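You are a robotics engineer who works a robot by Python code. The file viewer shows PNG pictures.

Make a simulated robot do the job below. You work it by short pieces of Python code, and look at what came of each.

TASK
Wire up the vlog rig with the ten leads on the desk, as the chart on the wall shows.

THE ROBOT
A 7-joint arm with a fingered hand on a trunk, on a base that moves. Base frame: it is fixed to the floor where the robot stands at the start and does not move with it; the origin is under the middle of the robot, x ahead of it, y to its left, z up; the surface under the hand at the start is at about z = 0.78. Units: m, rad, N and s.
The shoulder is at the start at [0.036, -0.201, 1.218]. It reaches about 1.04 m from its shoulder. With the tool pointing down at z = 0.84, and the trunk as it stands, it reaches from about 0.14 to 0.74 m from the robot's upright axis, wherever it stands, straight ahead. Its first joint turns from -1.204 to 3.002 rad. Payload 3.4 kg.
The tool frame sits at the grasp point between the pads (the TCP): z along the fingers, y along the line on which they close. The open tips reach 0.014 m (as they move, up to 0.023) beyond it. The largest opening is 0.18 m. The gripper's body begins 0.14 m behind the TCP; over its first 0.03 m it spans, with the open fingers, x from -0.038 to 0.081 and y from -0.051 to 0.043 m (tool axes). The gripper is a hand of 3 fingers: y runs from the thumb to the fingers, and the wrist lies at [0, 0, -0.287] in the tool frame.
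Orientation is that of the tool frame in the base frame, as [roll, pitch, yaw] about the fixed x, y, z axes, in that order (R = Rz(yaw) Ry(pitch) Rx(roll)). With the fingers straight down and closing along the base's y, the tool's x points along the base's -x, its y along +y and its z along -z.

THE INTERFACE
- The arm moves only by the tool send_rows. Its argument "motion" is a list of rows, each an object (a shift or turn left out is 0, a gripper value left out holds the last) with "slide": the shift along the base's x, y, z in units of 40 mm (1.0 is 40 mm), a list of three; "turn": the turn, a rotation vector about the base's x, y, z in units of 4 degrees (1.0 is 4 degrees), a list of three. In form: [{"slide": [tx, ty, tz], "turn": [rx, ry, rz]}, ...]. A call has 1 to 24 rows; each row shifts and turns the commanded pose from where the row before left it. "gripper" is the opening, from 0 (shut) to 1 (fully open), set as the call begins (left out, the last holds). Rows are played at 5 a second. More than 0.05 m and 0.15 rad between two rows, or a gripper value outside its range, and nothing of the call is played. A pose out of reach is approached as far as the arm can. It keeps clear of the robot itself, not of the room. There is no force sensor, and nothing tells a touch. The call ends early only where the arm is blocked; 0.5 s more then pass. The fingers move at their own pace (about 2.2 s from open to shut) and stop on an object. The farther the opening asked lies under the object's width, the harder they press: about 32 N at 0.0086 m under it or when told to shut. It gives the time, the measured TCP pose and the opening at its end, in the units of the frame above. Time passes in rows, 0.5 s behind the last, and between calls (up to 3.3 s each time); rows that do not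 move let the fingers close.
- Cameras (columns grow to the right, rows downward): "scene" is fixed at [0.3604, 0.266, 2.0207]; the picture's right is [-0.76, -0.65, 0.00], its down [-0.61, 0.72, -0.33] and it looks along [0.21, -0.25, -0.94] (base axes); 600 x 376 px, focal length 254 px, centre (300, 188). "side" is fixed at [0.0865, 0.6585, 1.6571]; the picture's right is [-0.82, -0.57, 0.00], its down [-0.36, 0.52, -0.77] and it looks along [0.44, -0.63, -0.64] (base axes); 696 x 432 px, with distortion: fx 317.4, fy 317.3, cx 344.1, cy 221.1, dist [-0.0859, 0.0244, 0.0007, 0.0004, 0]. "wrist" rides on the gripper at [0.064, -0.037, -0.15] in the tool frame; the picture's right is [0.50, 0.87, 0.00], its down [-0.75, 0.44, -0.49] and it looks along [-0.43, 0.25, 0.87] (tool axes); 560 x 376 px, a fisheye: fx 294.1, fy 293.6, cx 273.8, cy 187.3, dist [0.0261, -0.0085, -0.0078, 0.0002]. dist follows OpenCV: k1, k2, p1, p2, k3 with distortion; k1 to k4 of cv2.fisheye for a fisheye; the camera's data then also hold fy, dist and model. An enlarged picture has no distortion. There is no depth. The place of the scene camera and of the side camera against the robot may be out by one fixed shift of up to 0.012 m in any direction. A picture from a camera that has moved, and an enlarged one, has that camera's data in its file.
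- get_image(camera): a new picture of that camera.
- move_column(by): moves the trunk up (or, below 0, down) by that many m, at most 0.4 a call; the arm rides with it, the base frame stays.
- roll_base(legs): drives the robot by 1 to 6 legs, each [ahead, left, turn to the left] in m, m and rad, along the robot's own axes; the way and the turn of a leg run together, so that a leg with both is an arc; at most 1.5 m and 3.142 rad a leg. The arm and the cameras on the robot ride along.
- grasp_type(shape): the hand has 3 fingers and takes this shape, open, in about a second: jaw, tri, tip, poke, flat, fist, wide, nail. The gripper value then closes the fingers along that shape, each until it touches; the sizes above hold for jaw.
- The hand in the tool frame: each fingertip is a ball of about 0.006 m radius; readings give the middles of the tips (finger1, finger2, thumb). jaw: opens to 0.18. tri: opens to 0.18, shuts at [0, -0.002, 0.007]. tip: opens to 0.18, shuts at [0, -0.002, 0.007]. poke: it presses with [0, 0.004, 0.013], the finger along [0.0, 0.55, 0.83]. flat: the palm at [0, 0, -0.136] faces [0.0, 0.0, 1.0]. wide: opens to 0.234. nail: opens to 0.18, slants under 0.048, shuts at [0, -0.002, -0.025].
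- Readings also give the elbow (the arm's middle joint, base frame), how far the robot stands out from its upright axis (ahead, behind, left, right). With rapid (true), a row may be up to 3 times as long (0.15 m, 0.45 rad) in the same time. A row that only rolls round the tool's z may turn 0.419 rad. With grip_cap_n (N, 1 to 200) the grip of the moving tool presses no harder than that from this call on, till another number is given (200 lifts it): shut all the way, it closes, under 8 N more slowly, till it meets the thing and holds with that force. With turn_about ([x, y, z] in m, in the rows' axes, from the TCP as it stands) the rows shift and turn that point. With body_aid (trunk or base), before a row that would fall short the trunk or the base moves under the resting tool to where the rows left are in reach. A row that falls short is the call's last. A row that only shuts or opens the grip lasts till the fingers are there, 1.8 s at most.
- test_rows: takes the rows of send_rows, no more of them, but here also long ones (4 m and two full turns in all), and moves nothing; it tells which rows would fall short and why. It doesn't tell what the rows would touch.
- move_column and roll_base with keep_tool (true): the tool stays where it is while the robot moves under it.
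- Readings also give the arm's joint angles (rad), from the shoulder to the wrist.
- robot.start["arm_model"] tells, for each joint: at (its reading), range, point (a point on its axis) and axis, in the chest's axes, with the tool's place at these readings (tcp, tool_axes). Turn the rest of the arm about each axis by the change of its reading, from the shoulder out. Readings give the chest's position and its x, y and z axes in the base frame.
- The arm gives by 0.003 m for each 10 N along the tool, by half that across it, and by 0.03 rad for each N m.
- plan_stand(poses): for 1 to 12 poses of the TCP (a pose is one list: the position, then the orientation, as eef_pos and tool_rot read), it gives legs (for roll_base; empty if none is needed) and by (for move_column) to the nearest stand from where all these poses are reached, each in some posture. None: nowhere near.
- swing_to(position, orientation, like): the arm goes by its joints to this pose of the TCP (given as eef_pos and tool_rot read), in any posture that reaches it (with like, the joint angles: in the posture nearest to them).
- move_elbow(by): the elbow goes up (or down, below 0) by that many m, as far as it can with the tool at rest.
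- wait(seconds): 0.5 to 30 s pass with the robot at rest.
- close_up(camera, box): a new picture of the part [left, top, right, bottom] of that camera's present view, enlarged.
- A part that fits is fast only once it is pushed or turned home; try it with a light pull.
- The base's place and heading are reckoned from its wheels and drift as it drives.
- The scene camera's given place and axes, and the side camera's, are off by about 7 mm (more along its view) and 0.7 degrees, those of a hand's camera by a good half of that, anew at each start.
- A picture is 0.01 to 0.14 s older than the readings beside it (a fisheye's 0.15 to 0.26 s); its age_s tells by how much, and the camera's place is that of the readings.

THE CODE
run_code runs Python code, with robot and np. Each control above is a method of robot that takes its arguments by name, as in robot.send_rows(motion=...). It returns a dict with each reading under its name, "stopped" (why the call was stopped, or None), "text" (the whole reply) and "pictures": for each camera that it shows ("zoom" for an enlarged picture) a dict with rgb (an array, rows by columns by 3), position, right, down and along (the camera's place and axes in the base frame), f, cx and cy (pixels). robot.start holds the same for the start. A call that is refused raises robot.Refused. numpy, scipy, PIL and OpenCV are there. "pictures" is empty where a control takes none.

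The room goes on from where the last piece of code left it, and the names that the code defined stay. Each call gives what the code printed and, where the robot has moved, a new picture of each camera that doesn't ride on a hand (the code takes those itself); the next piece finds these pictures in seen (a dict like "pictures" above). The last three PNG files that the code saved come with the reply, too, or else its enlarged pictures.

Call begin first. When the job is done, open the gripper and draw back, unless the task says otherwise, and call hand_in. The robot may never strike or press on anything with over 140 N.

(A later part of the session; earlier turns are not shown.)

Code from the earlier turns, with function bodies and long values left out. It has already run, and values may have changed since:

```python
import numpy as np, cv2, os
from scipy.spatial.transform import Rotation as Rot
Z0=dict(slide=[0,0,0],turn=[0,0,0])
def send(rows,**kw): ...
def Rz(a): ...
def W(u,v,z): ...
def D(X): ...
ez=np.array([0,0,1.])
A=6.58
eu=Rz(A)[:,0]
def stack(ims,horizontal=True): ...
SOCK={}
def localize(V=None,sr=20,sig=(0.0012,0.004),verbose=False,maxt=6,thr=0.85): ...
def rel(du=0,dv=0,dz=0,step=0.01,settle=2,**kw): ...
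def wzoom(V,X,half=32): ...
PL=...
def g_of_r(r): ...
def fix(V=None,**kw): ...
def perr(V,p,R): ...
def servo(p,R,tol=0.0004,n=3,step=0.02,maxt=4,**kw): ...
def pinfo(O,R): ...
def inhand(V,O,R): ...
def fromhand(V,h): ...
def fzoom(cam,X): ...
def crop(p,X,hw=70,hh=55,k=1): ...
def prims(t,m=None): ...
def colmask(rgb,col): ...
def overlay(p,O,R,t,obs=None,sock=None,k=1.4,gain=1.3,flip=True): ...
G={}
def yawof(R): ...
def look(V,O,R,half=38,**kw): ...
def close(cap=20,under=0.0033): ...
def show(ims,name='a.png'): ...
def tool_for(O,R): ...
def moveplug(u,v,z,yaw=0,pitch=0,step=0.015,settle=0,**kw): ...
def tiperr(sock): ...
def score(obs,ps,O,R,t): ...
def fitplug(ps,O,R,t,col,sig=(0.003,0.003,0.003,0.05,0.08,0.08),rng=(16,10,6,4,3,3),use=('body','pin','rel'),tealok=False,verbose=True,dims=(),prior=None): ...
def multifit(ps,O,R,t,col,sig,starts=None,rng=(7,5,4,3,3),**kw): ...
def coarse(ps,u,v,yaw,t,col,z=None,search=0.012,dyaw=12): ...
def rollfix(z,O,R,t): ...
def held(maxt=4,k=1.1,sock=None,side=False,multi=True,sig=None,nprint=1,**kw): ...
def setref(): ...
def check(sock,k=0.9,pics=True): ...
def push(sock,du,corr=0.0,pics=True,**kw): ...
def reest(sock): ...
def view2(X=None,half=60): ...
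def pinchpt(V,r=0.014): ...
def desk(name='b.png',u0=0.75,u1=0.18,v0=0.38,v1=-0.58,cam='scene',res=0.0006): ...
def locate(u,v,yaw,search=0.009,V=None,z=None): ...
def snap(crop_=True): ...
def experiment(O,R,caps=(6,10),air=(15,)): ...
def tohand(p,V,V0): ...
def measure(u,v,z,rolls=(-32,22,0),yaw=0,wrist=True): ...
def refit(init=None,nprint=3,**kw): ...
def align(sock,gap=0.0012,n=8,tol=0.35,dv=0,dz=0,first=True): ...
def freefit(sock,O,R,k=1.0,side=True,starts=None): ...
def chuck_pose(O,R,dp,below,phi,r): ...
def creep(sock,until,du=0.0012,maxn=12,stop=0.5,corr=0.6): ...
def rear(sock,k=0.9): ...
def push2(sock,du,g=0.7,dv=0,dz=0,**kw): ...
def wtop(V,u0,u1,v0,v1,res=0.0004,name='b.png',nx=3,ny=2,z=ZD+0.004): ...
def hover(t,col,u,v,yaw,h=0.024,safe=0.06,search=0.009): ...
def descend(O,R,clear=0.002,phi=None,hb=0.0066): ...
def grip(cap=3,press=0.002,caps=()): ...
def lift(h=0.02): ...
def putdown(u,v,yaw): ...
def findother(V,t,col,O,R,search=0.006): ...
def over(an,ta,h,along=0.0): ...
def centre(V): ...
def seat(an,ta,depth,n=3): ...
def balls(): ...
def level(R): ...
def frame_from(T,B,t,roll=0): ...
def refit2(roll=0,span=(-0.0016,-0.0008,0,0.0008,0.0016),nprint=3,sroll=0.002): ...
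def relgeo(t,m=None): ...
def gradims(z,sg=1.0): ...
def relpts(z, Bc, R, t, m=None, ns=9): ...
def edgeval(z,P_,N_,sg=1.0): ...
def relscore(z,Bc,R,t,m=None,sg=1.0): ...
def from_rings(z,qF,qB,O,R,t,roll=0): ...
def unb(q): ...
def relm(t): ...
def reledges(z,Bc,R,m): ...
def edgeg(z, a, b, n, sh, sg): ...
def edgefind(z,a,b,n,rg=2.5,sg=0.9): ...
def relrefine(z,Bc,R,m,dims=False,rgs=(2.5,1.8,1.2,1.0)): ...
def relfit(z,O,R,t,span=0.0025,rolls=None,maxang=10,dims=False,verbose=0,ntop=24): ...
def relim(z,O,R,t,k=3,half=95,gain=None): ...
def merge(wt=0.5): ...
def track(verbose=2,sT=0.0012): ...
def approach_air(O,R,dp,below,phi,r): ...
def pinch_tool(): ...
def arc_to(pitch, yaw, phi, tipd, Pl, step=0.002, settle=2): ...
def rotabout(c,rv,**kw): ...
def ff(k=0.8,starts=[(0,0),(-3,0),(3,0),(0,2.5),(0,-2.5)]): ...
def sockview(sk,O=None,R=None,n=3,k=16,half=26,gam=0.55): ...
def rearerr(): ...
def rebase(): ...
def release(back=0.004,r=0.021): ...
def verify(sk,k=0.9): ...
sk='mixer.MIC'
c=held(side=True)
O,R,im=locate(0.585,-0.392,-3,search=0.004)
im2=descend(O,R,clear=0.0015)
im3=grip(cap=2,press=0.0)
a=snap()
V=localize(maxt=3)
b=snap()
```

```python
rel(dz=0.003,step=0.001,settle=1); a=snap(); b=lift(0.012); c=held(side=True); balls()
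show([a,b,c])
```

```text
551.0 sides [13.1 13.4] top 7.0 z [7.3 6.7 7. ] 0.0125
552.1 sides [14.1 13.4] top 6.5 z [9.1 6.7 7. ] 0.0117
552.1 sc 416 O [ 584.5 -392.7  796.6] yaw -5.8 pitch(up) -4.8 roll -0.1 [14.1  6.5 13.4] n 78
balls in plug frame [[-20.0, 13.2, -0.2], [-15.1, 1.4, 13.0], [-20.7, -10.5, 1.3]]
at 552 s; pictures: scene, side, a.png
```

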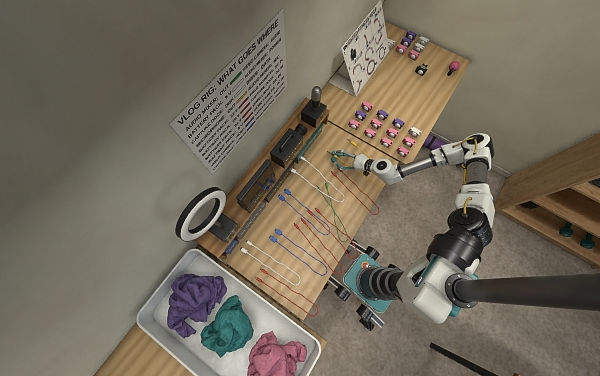

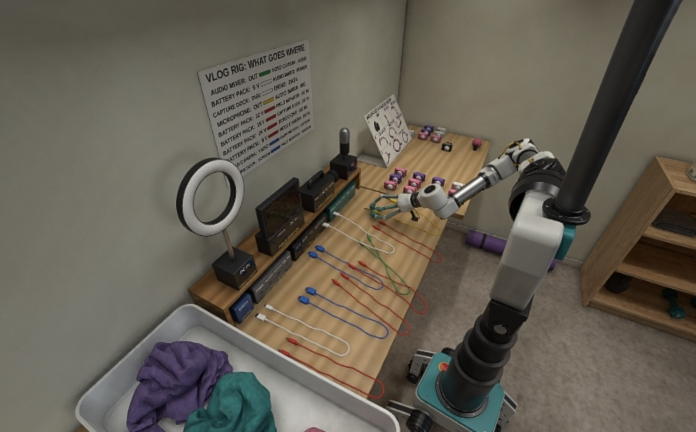

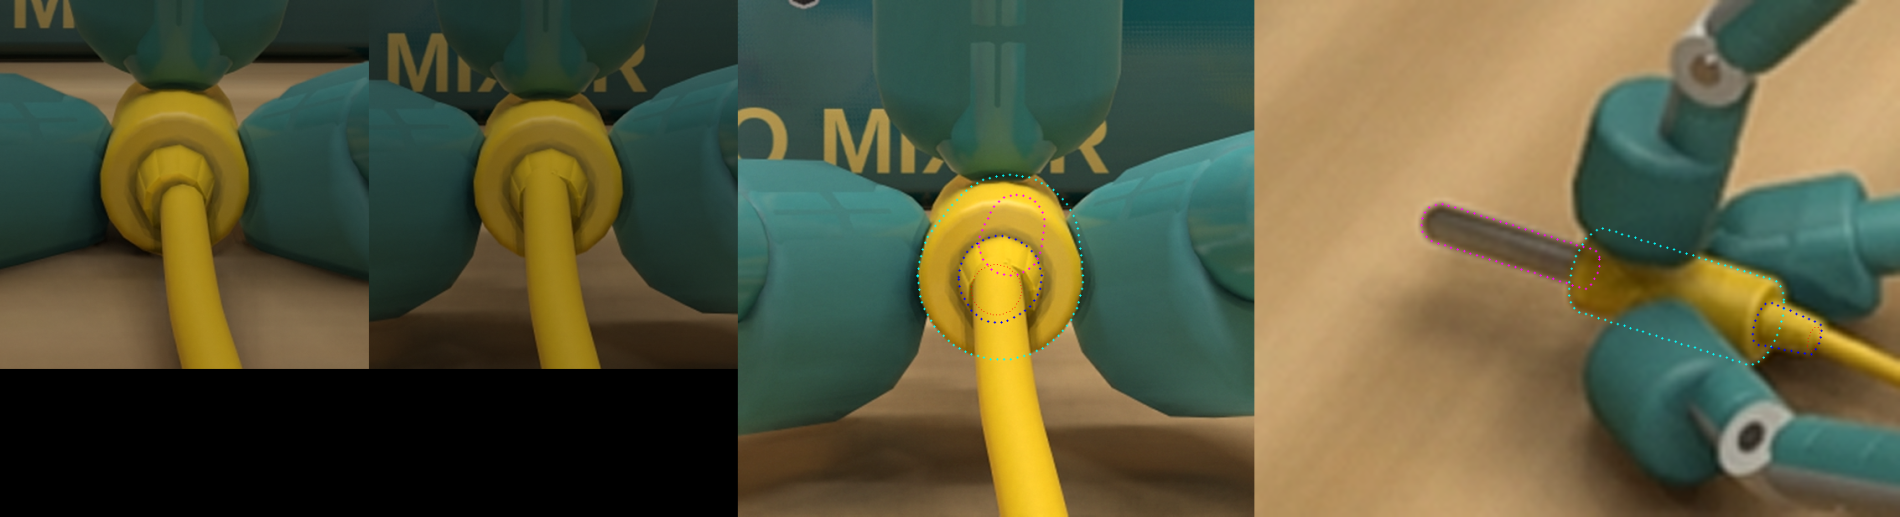

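```python
rel(dz=0.02,step=0.008,settle=0)
im=measure(0.615,SOCK[sk][1],0.835,rolls=(-25,18,0)); balls(); show(im)
```

```text
n [85, 64, 64]
 fit 0body:32/38 0rel:41/55 1body:28/28 1pin:62/62 2body:40/40 2pin:62/62 3body:37/37 3pin:62/63 sd [0.12 0.09 0.07 0.01 0.13 0.17]
sc 1109 O [ 614.5 -412.4  835.3] yaw 3.4 pitch(up) 0.6 roll 0.3
sc 1106 O [ 614.5 -412.4  835.3] yaw 3.4 pitch(up) 0.6 roll 0.2
sc 1103 O [ 614.5 -412.4  835.3] yaw 3.4 pitch(up) 0.6 roll 0.2
[14.   6.5 13.4]
balls in plug frame [[-20.5, 12.3, 0.1], [-14.5, -0.0, 11.8], [-20.8, -11.6, 0.1]]
at 563 s; pictures: scene, side, a.png
```

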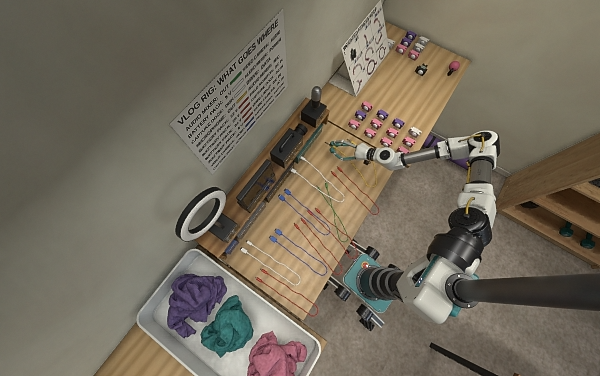

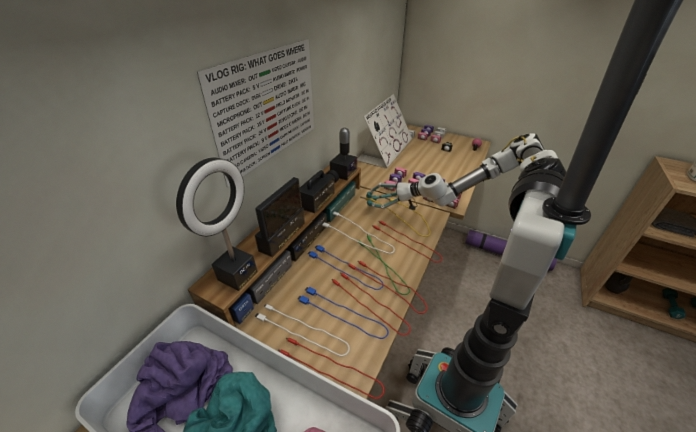

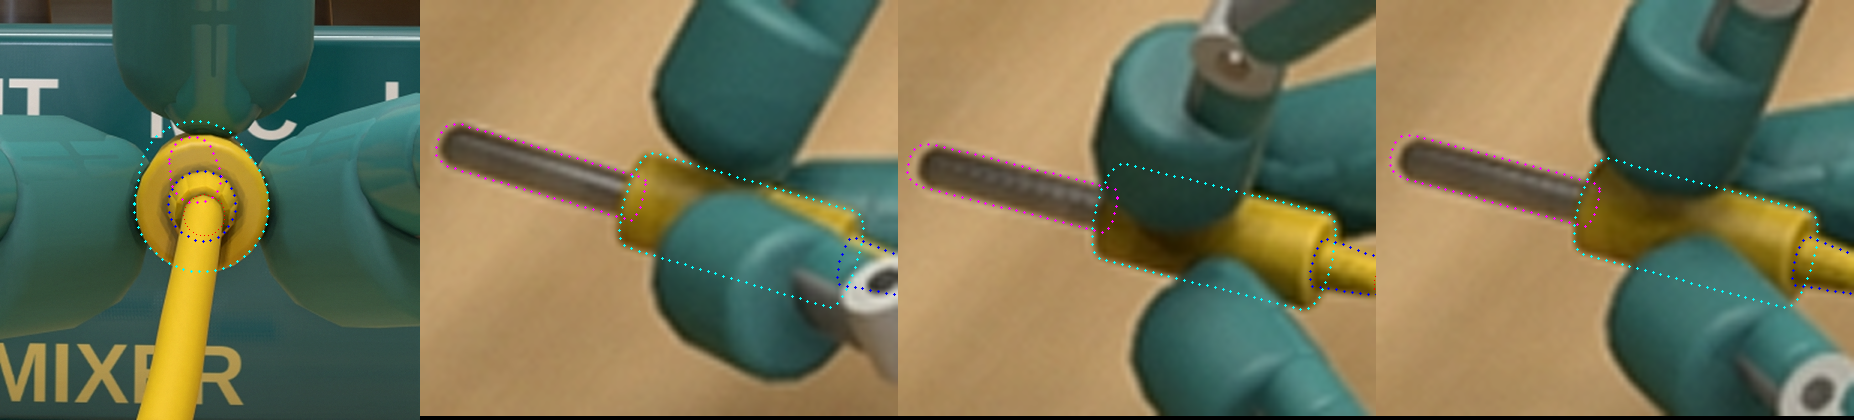

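```python
def fitdims(dims=('L','w','lp','pw')):
    t=G['t']; O,R,m=fitplug(G['mv'],G['O'],G['R'],t,G['col'],sig=(0.002,0.002,0.002,0.002,0.08,0.08),rng=(5,4,3,3),dims=dims); print(pinfo(O,R)); return O,R,m
O,R,m=fitdims()
align(sk,gap=0.002); show(check(sk))
```

```text
 fit 0body:43/44 0rel:44/53 1body:31/32 1pin:62/62 2body:46/46 2pin:58/58 3body:31/31 3pin:61/62 sd [0.13 0.09 0.07 0.01 0.13 0.17]
 dims {'L': 32.43, 'w': 13.81, 'lp': 29.23, 'pw': 6.08}
O [ 614.6 -412.4  835.3] yaw 3.5 pitch(up) 0.6 roll 0.3
564.5 tip [-13.06   0.56   0.74] gap 43.1 ypr 0.2 -0.2 -0.2 rear shift left 0.06 up -0.39 (0.85) [14.   7.  13.4] n 63
565.8 tip [-3.65 -0.44 -0.29] gap 33.6 ypr 0.0 -0.0 -0.0 rear shift left 0.10 up -0.08 (0.88) [13.7  7.1 13.4] n 61
566.6 tip [-1.93  0.45 -0.08] gap 31.9 ypr 0.0 -0.1 -0.0 rear shift left 0.05 up -0.12 (0.86) [13.7  7.1 13.4] n 56
567.2 tip [-1.05  0.51 -0.27] gap 31.1 ypr 0.0 -0.1 -0.0 rear shift left 0.07 up 0.07 (0.77) [13.7  7.1 13.4] n 57
567.9 tip [-1.31 -0.28  0.51] gap 31.3 ypr 0.0 -0.1 -0.0 rear shift left 0.04 up 0.06 (0.96) [13.7  7.1 13.4] n 58
568.6 tip [-1.99 -0.26  0.02] gap 32.0 ypr 0.0 -0.1 -0.0 rear shift left 0.07 up -0.04 (0.92) [13.7  7.1 13.4] n 60
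568.6 tip [-1.99 -0.26  0.02] gap 32.0 ypr 0.0 -0.1 -0.0 rear shift left 0.07 up -0.04 (0.92) [13.7  7.1 13.4] n 60
at 569 s; pictures: scene, side, a.png
```

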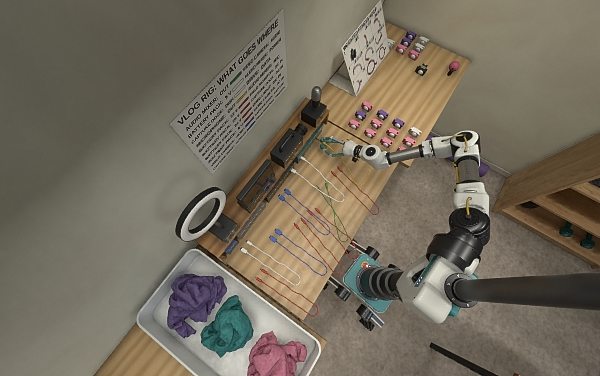

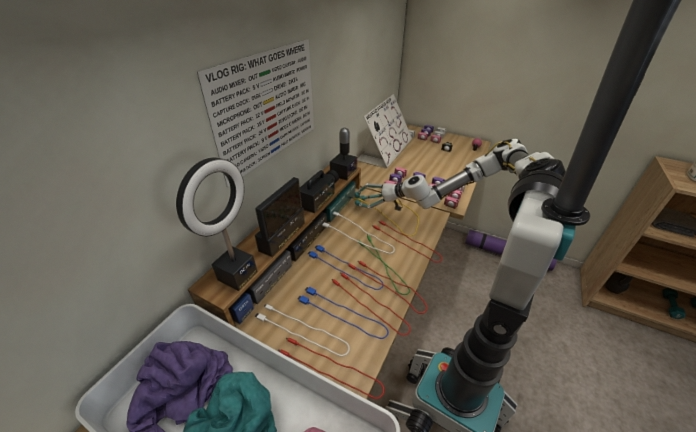

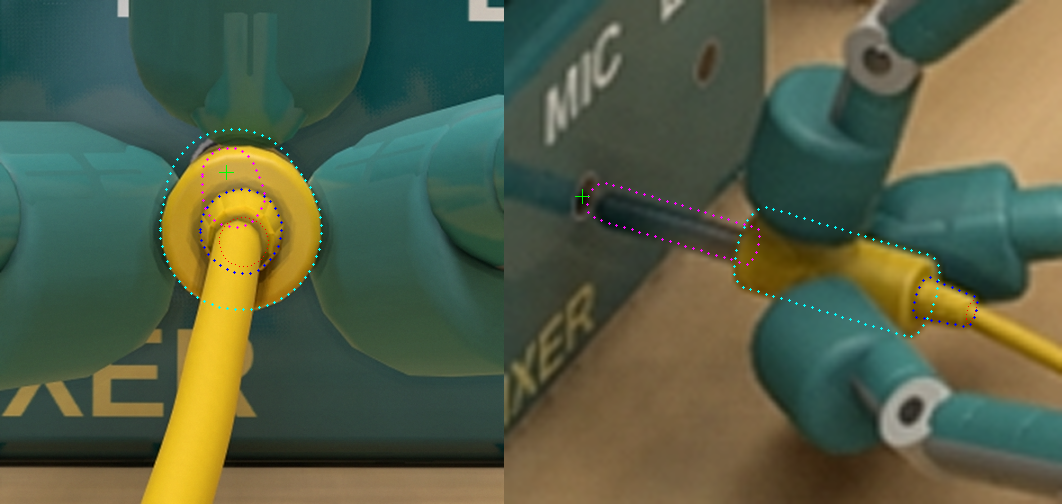

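```python
PL['j63'].update(L=0.0324,w=0.0138,h=0.0138,lp=0.0293,pw=0.0061,ph=0.0061)
def nearfit(sig=(0.001,0.001,0.001,0.002,0.015,0.015),rng=(5,4,3),pol=1,use=('body','pin','rel')):
    t=G['t']; O,R=fromhand(G['V'],G['H']); G['pinpol']=pol
    try: O1,R1,obs=fitplug([G['z'],G['zs']],O,R,t,G['col'],sig=sig,rng=rng,use=use)
    finally: G['pinpol']=1
    print(pinfo(O1,R1),'tip',((D(O1+R1[:,0]*PL[t]['lp'])-SOCK[sk])*1000).round(2)); return O1,R1
O1,R1=nearfit()
show(sockview(sk,O1,R1,half=34,k=12))
```

```text
fit 0body:47/47 0rel:45/57 1body:36/37 1pin:33/35 sd [0.18 0.29 0.24 0.01 0.41 0.51]
O [ 672.2 -414.1  816.2] yaw 0.2 pitch(up) -1.1 roll -0.0 tip [-2.61 -0.03 -1.05]
at 569 s; pictures: a.png
```

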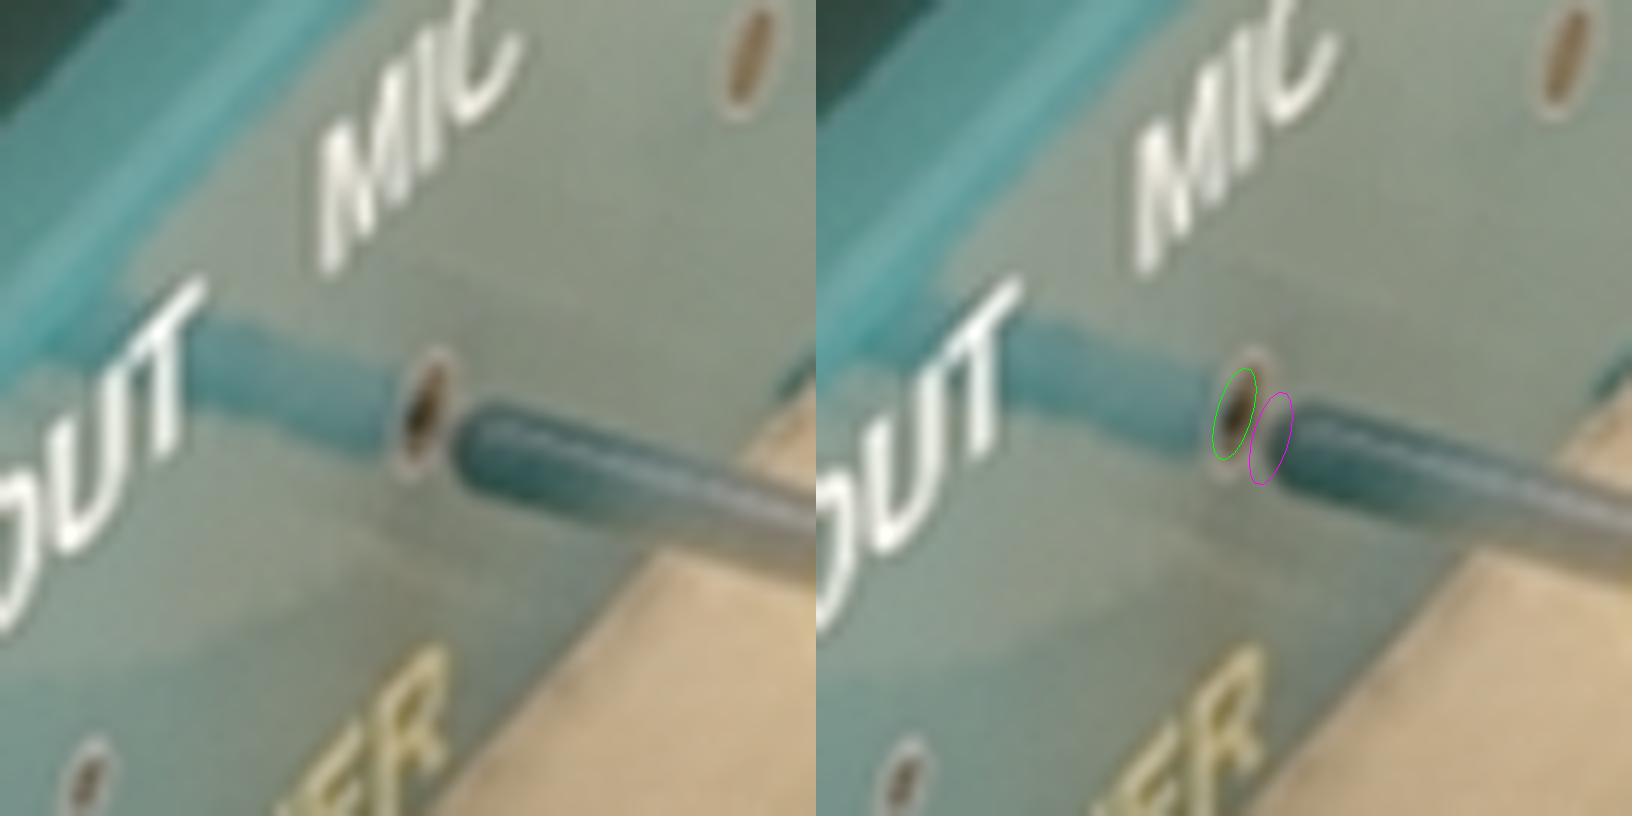

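```python
G['H']=inhand(G['V'],O1,R1); setref(); check(sk,pics=False)
align(sk,gap=0.0015,first=False); check(sk); O1,R1=nearfit(); a=sockview(sk,O1,R1,half=34,k=10)
show(a)
```

```text
568.6 tip [-2.61 -0.03 -1.05] gap 31.9 ypr 0.2 -1.1 -0.0 rear shift left -0.00 up 0.00 (1.00) [13.7  7.1 13.4] n 60
569.3 tip [-2.55  0.28 -0.73] gap 31.8 ypr 0.2 -1.1 -0.0 rear shift left 0.02 up 0.07 (0.71) [13.7  7.1 13.4] n 60
570.0 tip [-2.49  0.06 -0.1 ] gap 31.8 ypr 0.2 -1.0 -0.0 rear shift left -0.01 up 0.03 (0.98) [13.7  7.1 13.4] n 59
570.0 tip [-2.49  0.06 -0.1 ] gap 31.8 ypr 0.2 -1.0 -0.0 rear shift left -0.01 up 0.04 (0.98) [13.7  7.1 13.4] n 59
 fit 0body:44/45 0rel:49/59 1body:29/30 1pin:32/32 sd [0.2  0.3  0.26 0.01 0.44 0.54]
O [ 672.3 -414.2  817.3] yaw -0.2 pitch(up) -0.7 roll -0.0 tip [-2.55 -0.39  0.27]
at 570 s; pictures: scene, side, a.png
```

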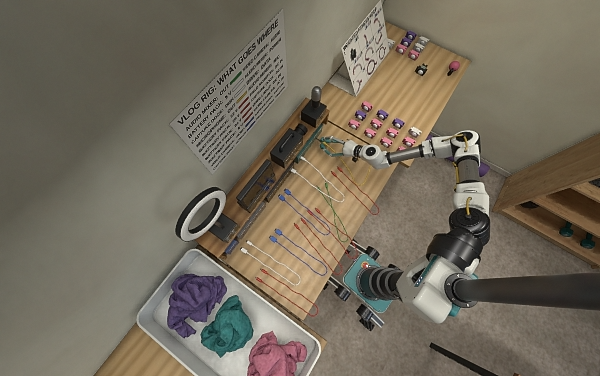

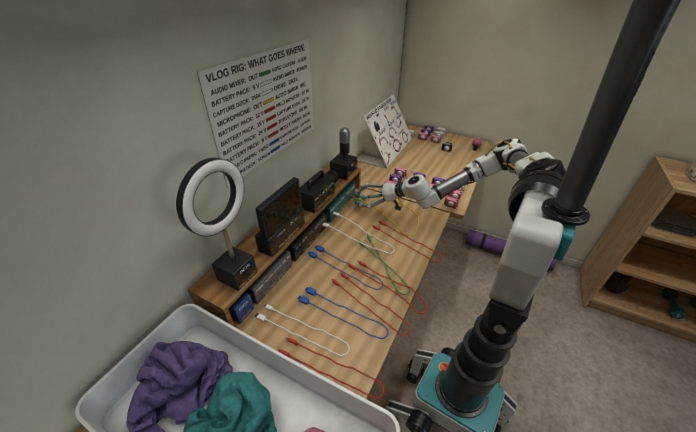

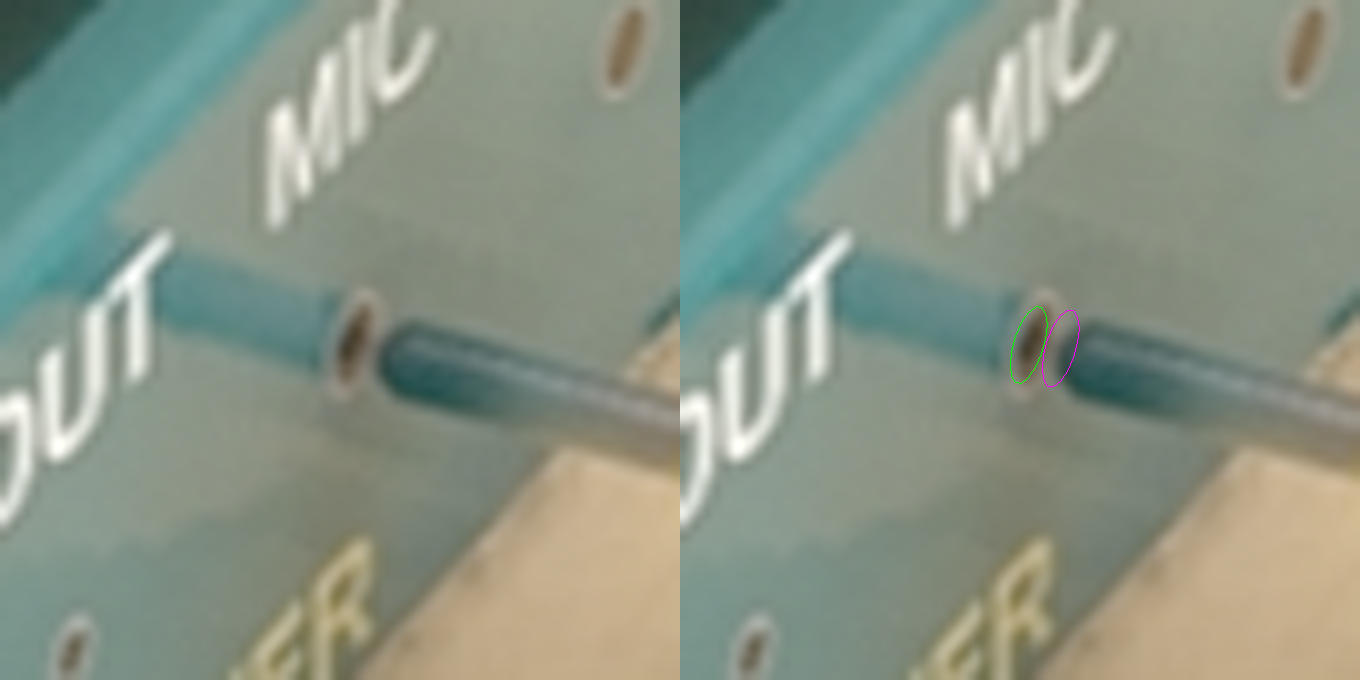

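```python
def softin(sk,steps,slip=1.3,off=1.5,k=0.7,gapstop=0.8):
    ims=[]; r0=None
    for du in steps:
        push(sk,du,corr=0.6); ims.append(rear(sk,k=k)); r=D(G['roff'])*1000
        if r[0]<-slip or np.abs(r[1:]).max()>off or G['gap']<gapstop: print('  stop'); break
    return ims
G['roff']=np.zeros(3)
ims=softin(sk,[0.0015]*4+[0.002]*2); show(np.vstack(ims[-3:]))
```

```text
570.9 tip [-0.66  0.43 -0.9 ] gap 30.0 ypr 0.2 -1.1 -0.0 rear shift left -0.00 up 0.04 (0.96) [13.7  7.1 13.4] n 57
   GAP 29.7 rear off axis v 0.19 z 0.23  (moved in hand [ 0.22  0.01 -0.01]) sc 181
571.8 tip [ 0.87 -0.54 -0.84] gap 28.4 ypr 0.2 -1.1 -0.0 rear shift left -0.34 up -0.44 (0.92) [13.7  7.1 13.4] n 58
   GAP 28.2 rear off axis v -1.05 z -0.13  (moved in hand [ 0.19 -0.28 -0.43]) sc 159
572.7 tip [ 2.26 -0.11  0.41] gap 27.0 ypr 0.3 -1.1 -0.0 rear shift left -0.43 up -0.23 (0.94) [13.7  7.1 13.4] n 55
   GAP 26.5 rear off axis v -0.70 z 1.28  (moved in hand [ 0.49 -0.32 -0.27]) sc 168
573.6 tip [3.58 0.07 0.56] gap 25.7 ypr 0.3 -1.0 -0.0 rear shift left -0.37 up -0.13 (0.94) [13.7  6.8 13.4] n 53
   GAP 25.1 rear off axis v -0.49 z 1.44  (moved in hand [ 0.57 -0.29 -0.24]) sc 164
574.7 tip [6.12 0.29 0.19] gap 23.2 ypr 0.3 -1.0 -0.0 rear shift left -0.17 up -0.27 (0.92) [13.7  6.1 13.4] n 56
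   GAP 22.3 rear off axis v -0.12 z 0.83  (moved in hand [ 0.87 -0.13 -0.48]) sc 165
575.8 tip [7.71 0.19 0.38] gap 21.6 ypr 0.3 -1.0 -0.0 rear shift left -0.20 up -0.22 (0.89) [13.7  6.1 13.4] n 57
   GAP 21.2 rear off axis v -0.21 z 1.26  (moved in hand [ 0.38 -0.12 -0.24]) sc 144
at 576 s; pictures: scene, side, a.png
```

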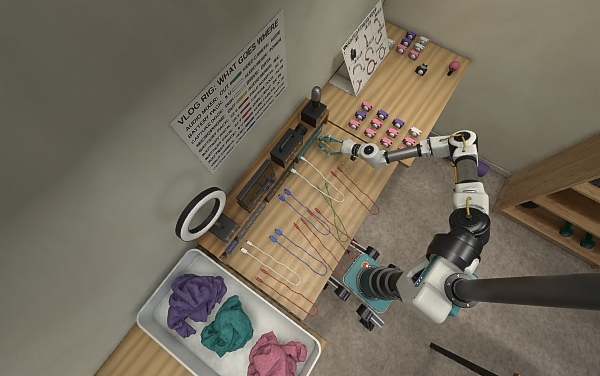

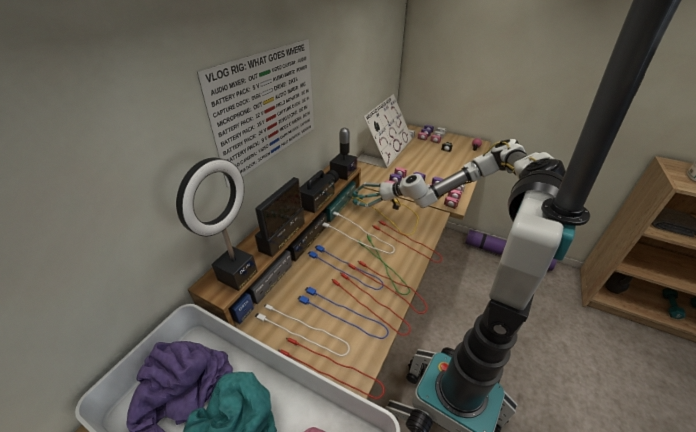

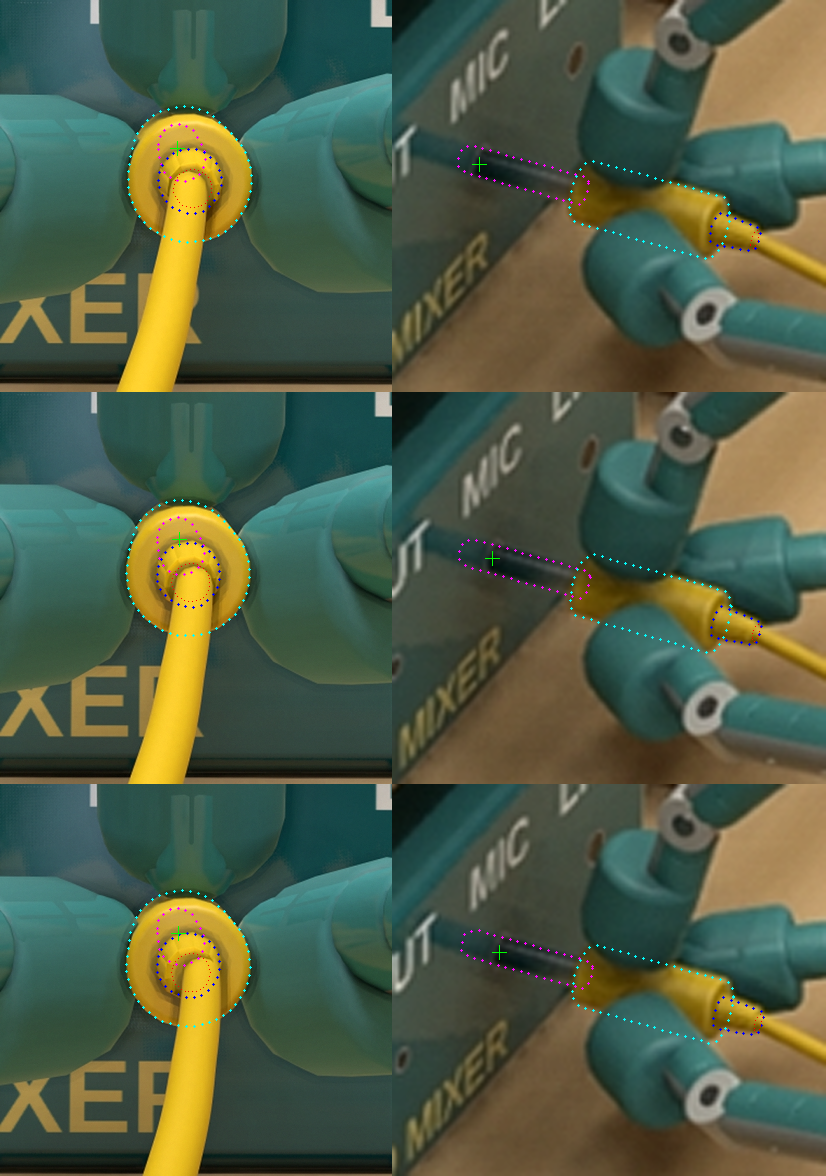

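```python
def softin2(sk,steps,slip=1.3,off=1.8,gapstop=0.8):
    ims=[]; r0=D(G['roff'])*1000
    for du in steps:
        ims.append(push2(sk,du)); r=D(G['roff'])*1000-r0
        if r[0]<-slip or np.abs(r[1:]).max()>off or G['gap']<gapstop: print('  stop'); break
    return ims
ims=softin2(sk,[0.003]*3+[0.002]*7); show(np.vstack(ims[-2:])); rebase()
```

```text
577.2 tip [10.53 -0.36  0.17] gap 18.8 ypr 0.2 -1.1 -0.0 rear shift left -0.53 up -0.68 (0.92) [13.7  6.1 13.4] n 56
   GAP 19.2 rear off axis v -1.01 z 0.72  (moved in hand [-0.44 -0.38 -0.6 ]) sc 180
578.5 tip [12.81  0.5  -0.36] gap 16.5 ypr 0.2 -1.1 -0.0 rear shift left -0.50 up -1.96 (0.84) [14.1  5.4 13.4] n 55
   GAP 18.8 rear off axis v -0.15 z -0.77  (moved in hand [-2.3 -0.4 -1.6]) sc 172
  stop
balls in plug frame [[-17.8, 12.8, 1.9], [-13.3, -0.5, 12.9], [-18.7, -11.3, 1.9]]
at 579 s; pictures: scene, side, a.png
```

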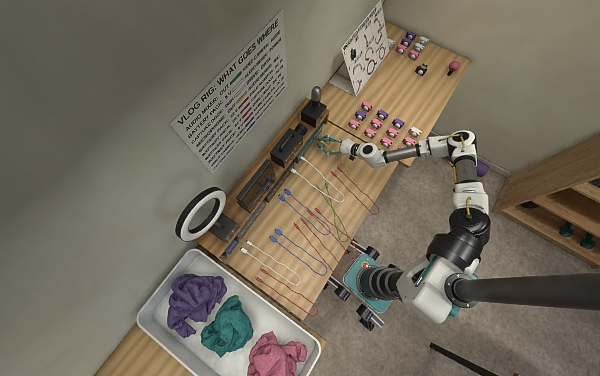

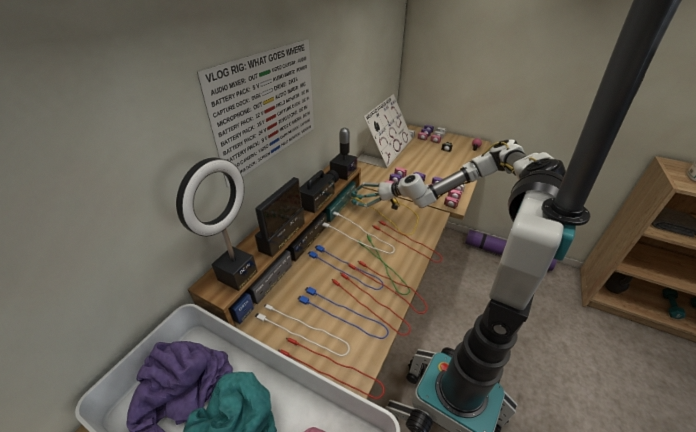

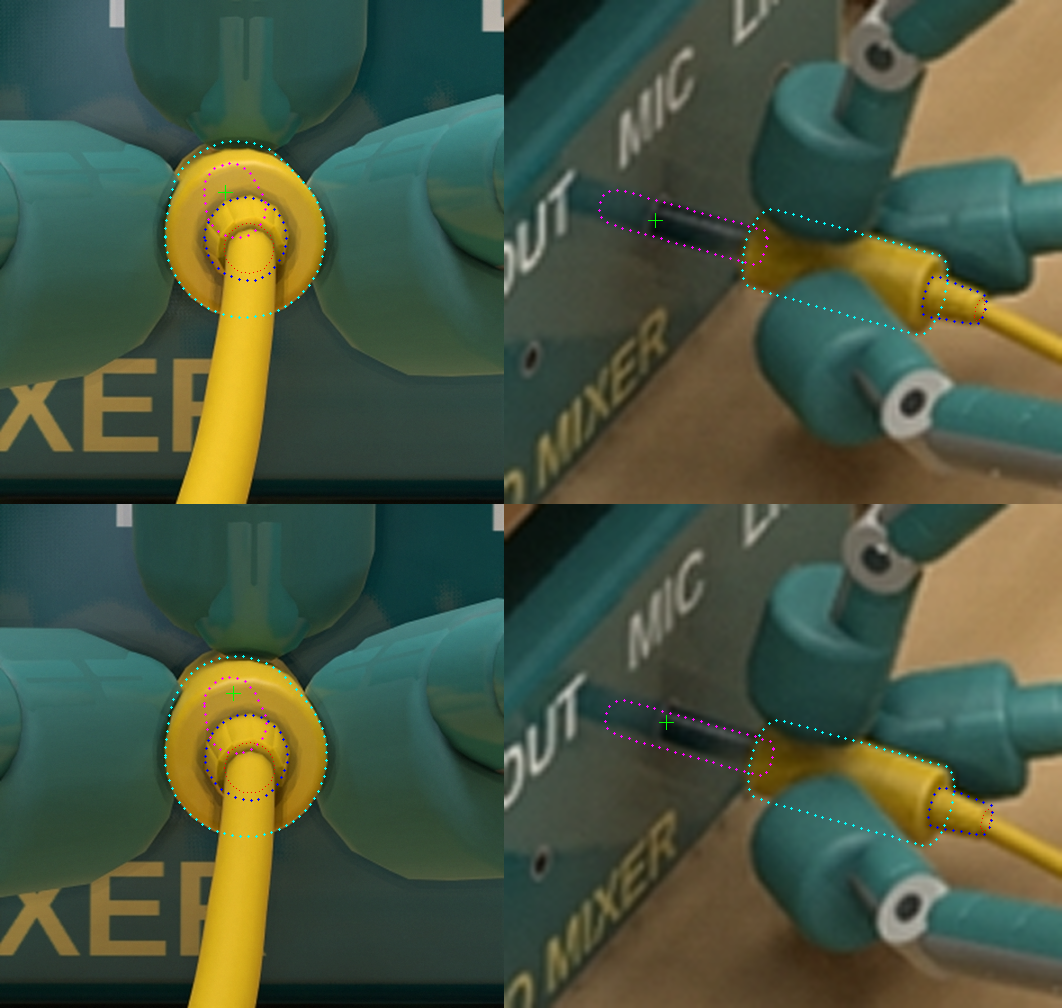

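```python
def sockfit(sk,gap,k=0.8,starts=((0,0),(3,0),(6,0),(10,0),(3,3),(3,-3),(6,5),(6,-5)),side=True,dg=(0,)):
    # plug sitting in the socket: start from poses whose axis passes through the mouth
    t=G['t']; V=fix(maxt=4); G['V']=V; M=W(*SOCK[sk]); O=M-eu*gap; R=Rz(A)
    z=wzoom(V,O-R[:,0]*0.016-ez*0.001,42); zs=crop(fzoom('side',O),O-R[:,0]*0.010,56,50); ps=[z,zs] if side else [z]; res=[]; G['z'],G['zs']=z,zs
    for d in dg:
      for dp_,dy in starts:
        R_=Rz(A+dy)@Rot.from_euler('y',-dp_,degrees=True).as_matrix()
        try:
            O1,R1,obs=fitplug(ps,M-R_[:,0]*(gap+d),R_,t,G['col'],sig=(0.002,0.001,0.001,0.05,0.06,0.06),rng=(12,8,5,3,3),use=('body','rel'),verbose=False,tealok=G['col']!='green' and sk.startswith('mixer'))
            a=R1[:,0]; X=O1+a*((M-O1)@eu)/(a@eu); res.append((score(obs,ps,O1,R1,t)-10*(np.linalg.norm(X-M)/0.001)**2,O1,R1,D(X-M)*1000))
        except Exception as e: pass
    res.sort(key=lambda a:-a[0]); sc,O,R,e=res[0]; G['O'],G['R']=O,R; G['gap']=(SOCK[sk][0]-D(O)[0])*1000
    print('SOCKFIT sc %d'%sc,pinfo(O,R),'mouth',e[1:].round(2),'gap %.1f'%G['gap'])
    return stack([overlay(z,O,R,t,k=k,sock=sk,gain=1.0 if G['col']=='white' else 1.4),overlay(zs,O,R,t,k=5.6*k,sock=sk,flip=False)])
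send([Z0],gripper=g_of_r(0.020)); send([Z0])
a=sockfit(sk,0.0188); Oh,Rh=G['O'].copy(),G['R'].copy()
pg,Rg=chuck_pose(Oh,level(Rh),0.024,0.0075,63,0.020); print(perr(G['V'],pg,Rg))
V=servo(pg,Rg,n=3,step=0.003,tol=0.0006)
b=sockfit(sk,G['gap']/1000); G['H']=inhand(G['V'],G['O'],G['R']); balls(); show(np.vstack([a,b]))
```

```text
SOCKFIT sc 456 O [ 685.1 -413.9  816.4] yaw 0.0 pitch(up) 1.3 roll -0.1 mouth [0.01 0.13] gap 19.0
(array([5.53, 0.5 , 6.4 ]), array([ 0.07,  1.98, -1.16]))
 servo [ 0.98 -0.65 -0.35] [ 0.15 -0.34 -0.34] 51
 servo [-0.16 -0.13 -0.38] [-0.08  0.07  0.2 ] 51
SOCKFIT sc 415 O [ 685.2 -413.9  816.2] yaw 0.1 pitch(up) 1.0 roll -0.0 mouth [ 0.05 -0.16] gap 18.9
balls in plug frame [[-24.9, 17.5, -8.9], [-10.6, -0.2, 18.4], [-24.8, -17.7, -7.5]]
at 582 s; pictures: scene, side, a.png
```

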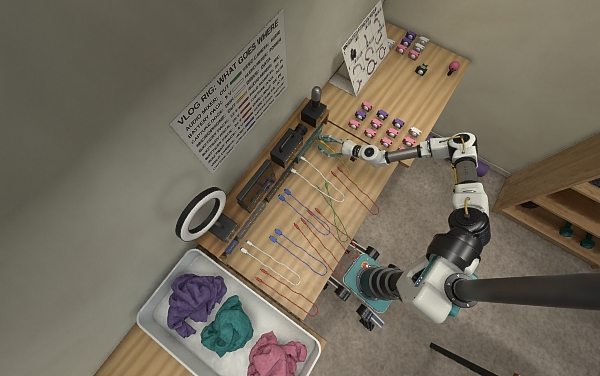

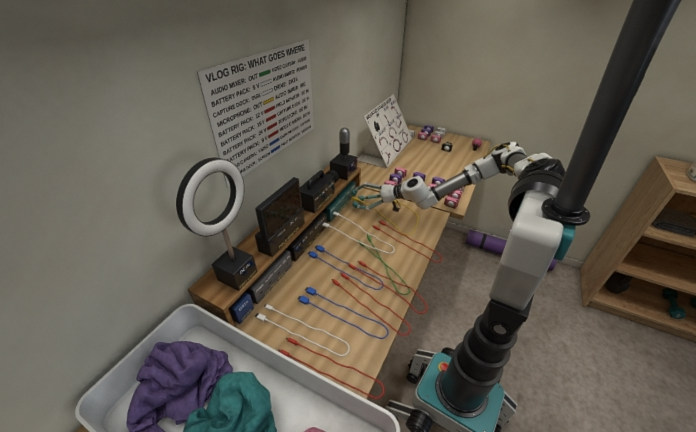

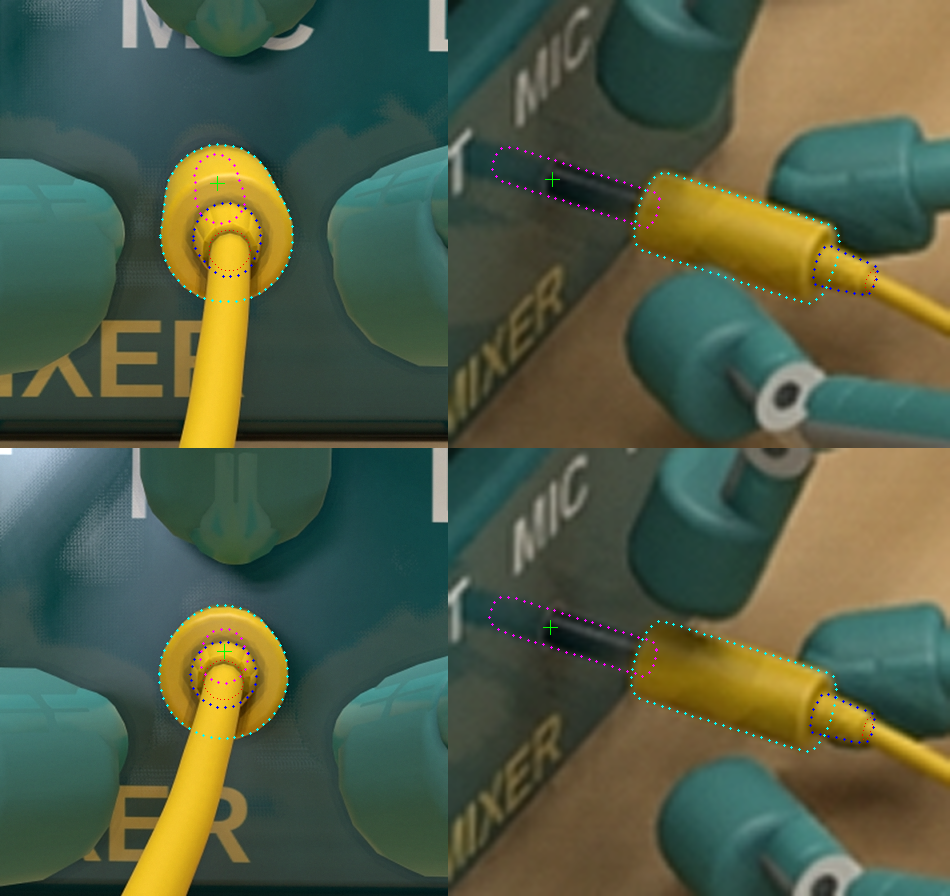

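```python
def regrip_close(sk,cap=20):
    O,R=G['O'].copy(),G['R'].copy()
    send([Z0],gripper=0.0,grip_cap_n=4); send([Z0]*2); send([Z0]*4,grip_cap_n=cap)
    V=fix(maxt=4); G['V']=V; G['H']=inhand(V,O,Rz(A)); setref(); G['roff']=np.zeros(3); check(sk); im=rear(sk); rebase(); return im
def home(sk,steps,gapstop=0.7):
    ims=[]
    for du in steps:
        ims.append(push2(sk,du)); rebase()
        if G['gap']<gapstop or np.abs(G['re'][1:]).max()>1.8: break
    return ims
a=regrip_close(sk,20); ims=home(sk,[0.003]*3); show(np.vstack([a,ims[-1]]))
```

```text
585.0 tip [10.37  0.02 -0.49] gap 18.9 ypr -0.0 0.0 0.0 rear shift left -0.00 up -0.00 (1.00) [12.1 10.8 10.3] n 57
   GAP 19.4 rear off axis v 0.37 z 0.29  (moved in hand [-0.52  0.35  0.78]) sc 155
balls in plug frame [[-22.1, 10.4, -4.4], [-14.6, 0.5, 10.3], [-22.3, -9.3, -3.3]]
586.3 tip [11.15  0.56  0.19] gap 18.1 ypr -0.0 0.1 -0.0 rear shift left 0.08 up -0.34 (0.66) [12.1 10.4 10.3] n 58
   GAP 18.6 rear off axis v 0.70 z 0.03  (moved in hand [-0.44  0.09 -0.07]) sc 167
balls in plug frame [[-21.7, 10.3, -4.3], [-15.8, -0.1, 10.8], [-21.8, -9.4, -3.2]]
587.6 tip [14.03  0.08  0.57] gap 15.3 ypr -0.0 0.1 0.0 rear shift left -0.29 up -0.26 (0.80) [12.1 11.  10.3] n 58
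   GAP 15.1 rear off axis v -0.00 z 0.55  (moved in hand [ 0.19 -0.08  0.06]) sc 151
balls in plug frame [[-21.9, 10.4, -4.4], [-15.6, 0.3, 11.3], [-22.0, -9.3, -3.3]]
588.9 tip [16.66 -0.27  0.4 ] gap 12.6 ypr 0.0 0.1 -0.0 rear shift left -0.22 up -0.34 (0.82) [12.1 10.3 10.3] n 55
   GAP 12.5 rear off axis v -0.40 z 0.26  (moved in hand [ 0.18 -0.11 -0.05]) sc 161
balls in plug frame [[-22.0, 10.5, -4.3], [-15.5, -0.2, 10.4], [-22.2, -9.2, -3.2]]
at 589 s; pictures: scene, side, a.png
```

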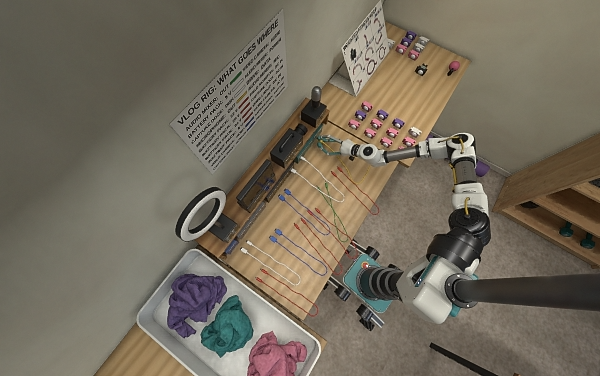

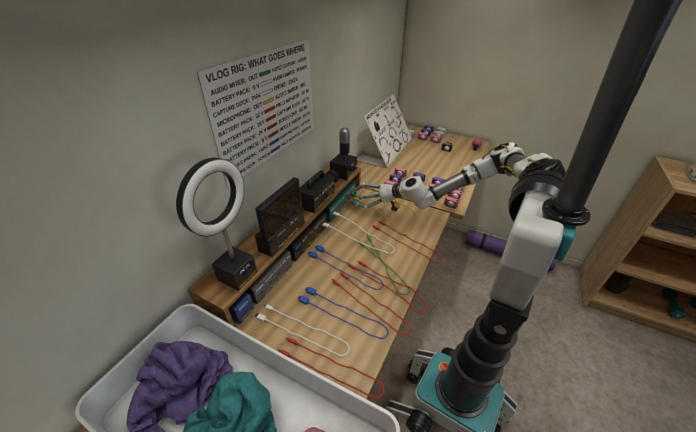

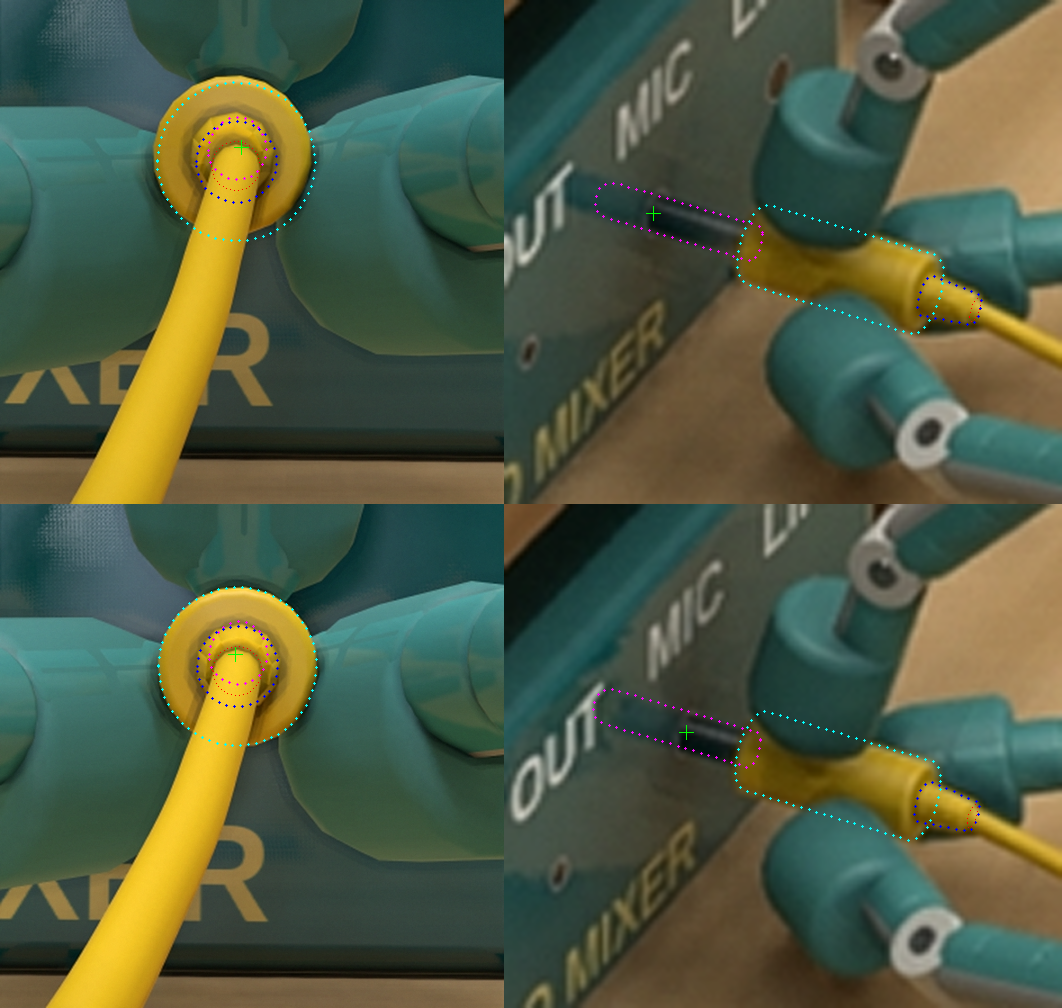

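```python
ims=home(sk,[0.003]*3+[0.002]*4); show(np.vstack(ims[-2:]))
```

```text
590.2 tip [18.17  0.03  0.28] gap 11.1 ypr -0.0 0.1 -0.0 rear shift left -0.42 up -0.45 (0.86) [12.1 10.3 10.3] n 55
   GAP 11.6 rear off axis v 0.01 z 0.10  (moved in hand [-0.48 -0.05 -0.08]) sc 175
balls in plug frame [[-21.6, 10.6, -4.3], [-15.0, -0.2, 10.5], [-21.7, -9.1, -3.1]]
591.5 tip [19.37  0.25  0.18] gap 9.9 ypr -0.1 0.1 -0.0 rear shift left -0.37 up -0.73 (0.85) [12.1 10.3 10.3] n 55
   GAP 10.5 rear off axis v 0.24 z -0.09  (moved in hand [-0.54 -0.09 -0.18]) sc 167
balls in plug frame [[-21.0, 10.6, -4.1], [-14.5, -0.1, 10.7], [-21.2, -9.0, -2.9]]
593.4 tip [23.17 -0.09  0.06] gap 6.1 ypr -0.1 0.1 0.0 rear shift left -0.49 up -0.47 (0.84) [12.1 10.3 10.3] n 54
   GAP 5.9 rear off axis v -0.13 z 0.14  (moved in hand [ 0.27 -0.1   0.17]) sc 186
balls in plug frame [[-21.3, 10.7, -4.2], [-14.8, 0.0, 10.5], [-21.4, -8.9, -3.1]]
595.1 tip [25.4 -0.1  0.4] gap 3.9 ypr -0.0 0.1 0.0 rear shift left -0.54 up -0.23 (0.83) [12.4 10.3 10.3] n 57
   GAP 3.9 rear off axis v -0.14 z 0.49  (moved in hand [ 0.01 -0.05  0.19]) sc 187
balls in plug frame [[-23.2, 10.7, -4.3], [-14.8, 0.1, 10.3], [-21.4, -8.9, -3.3]]
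596.8 tip [26.93  0.18  0.66] gap 2.4 ypr -0.1 0.1 -0.0 rear shift left -0.65 up -0.09 (0.80) [12.4 10.3 10.3] n 54
   GAP 2.0 rear off axis v 0.13 z 0.66  (moved in hand [ 0.37 -0.11  0.09]) sc 144
balls in plug frame [[-23.6, 10.9, -4.3], [-15.1, 0.2, 10.2], [-21.8, -8.8, -3.4]]
598.5 tip [29.45 -0.37  0.3 ] gap -0.1 ypr -0.0 0.2 -0.0 rear shift left -1.01 up 0.02 (0.83) [10.4 10.3 10.3] n 55
   GAP 0.0 rear off axis v -0.59 z 0.29  (moved in hand [-0.17 -0.23  0.16]) sc 152
balls in plug frame [[-21.0, 9.9, -3.5], [-15.0, 0.4, 10.1], [-21.6, -8.5, -3.5]]
at 598 s; pictures: scene, side, a.png
```

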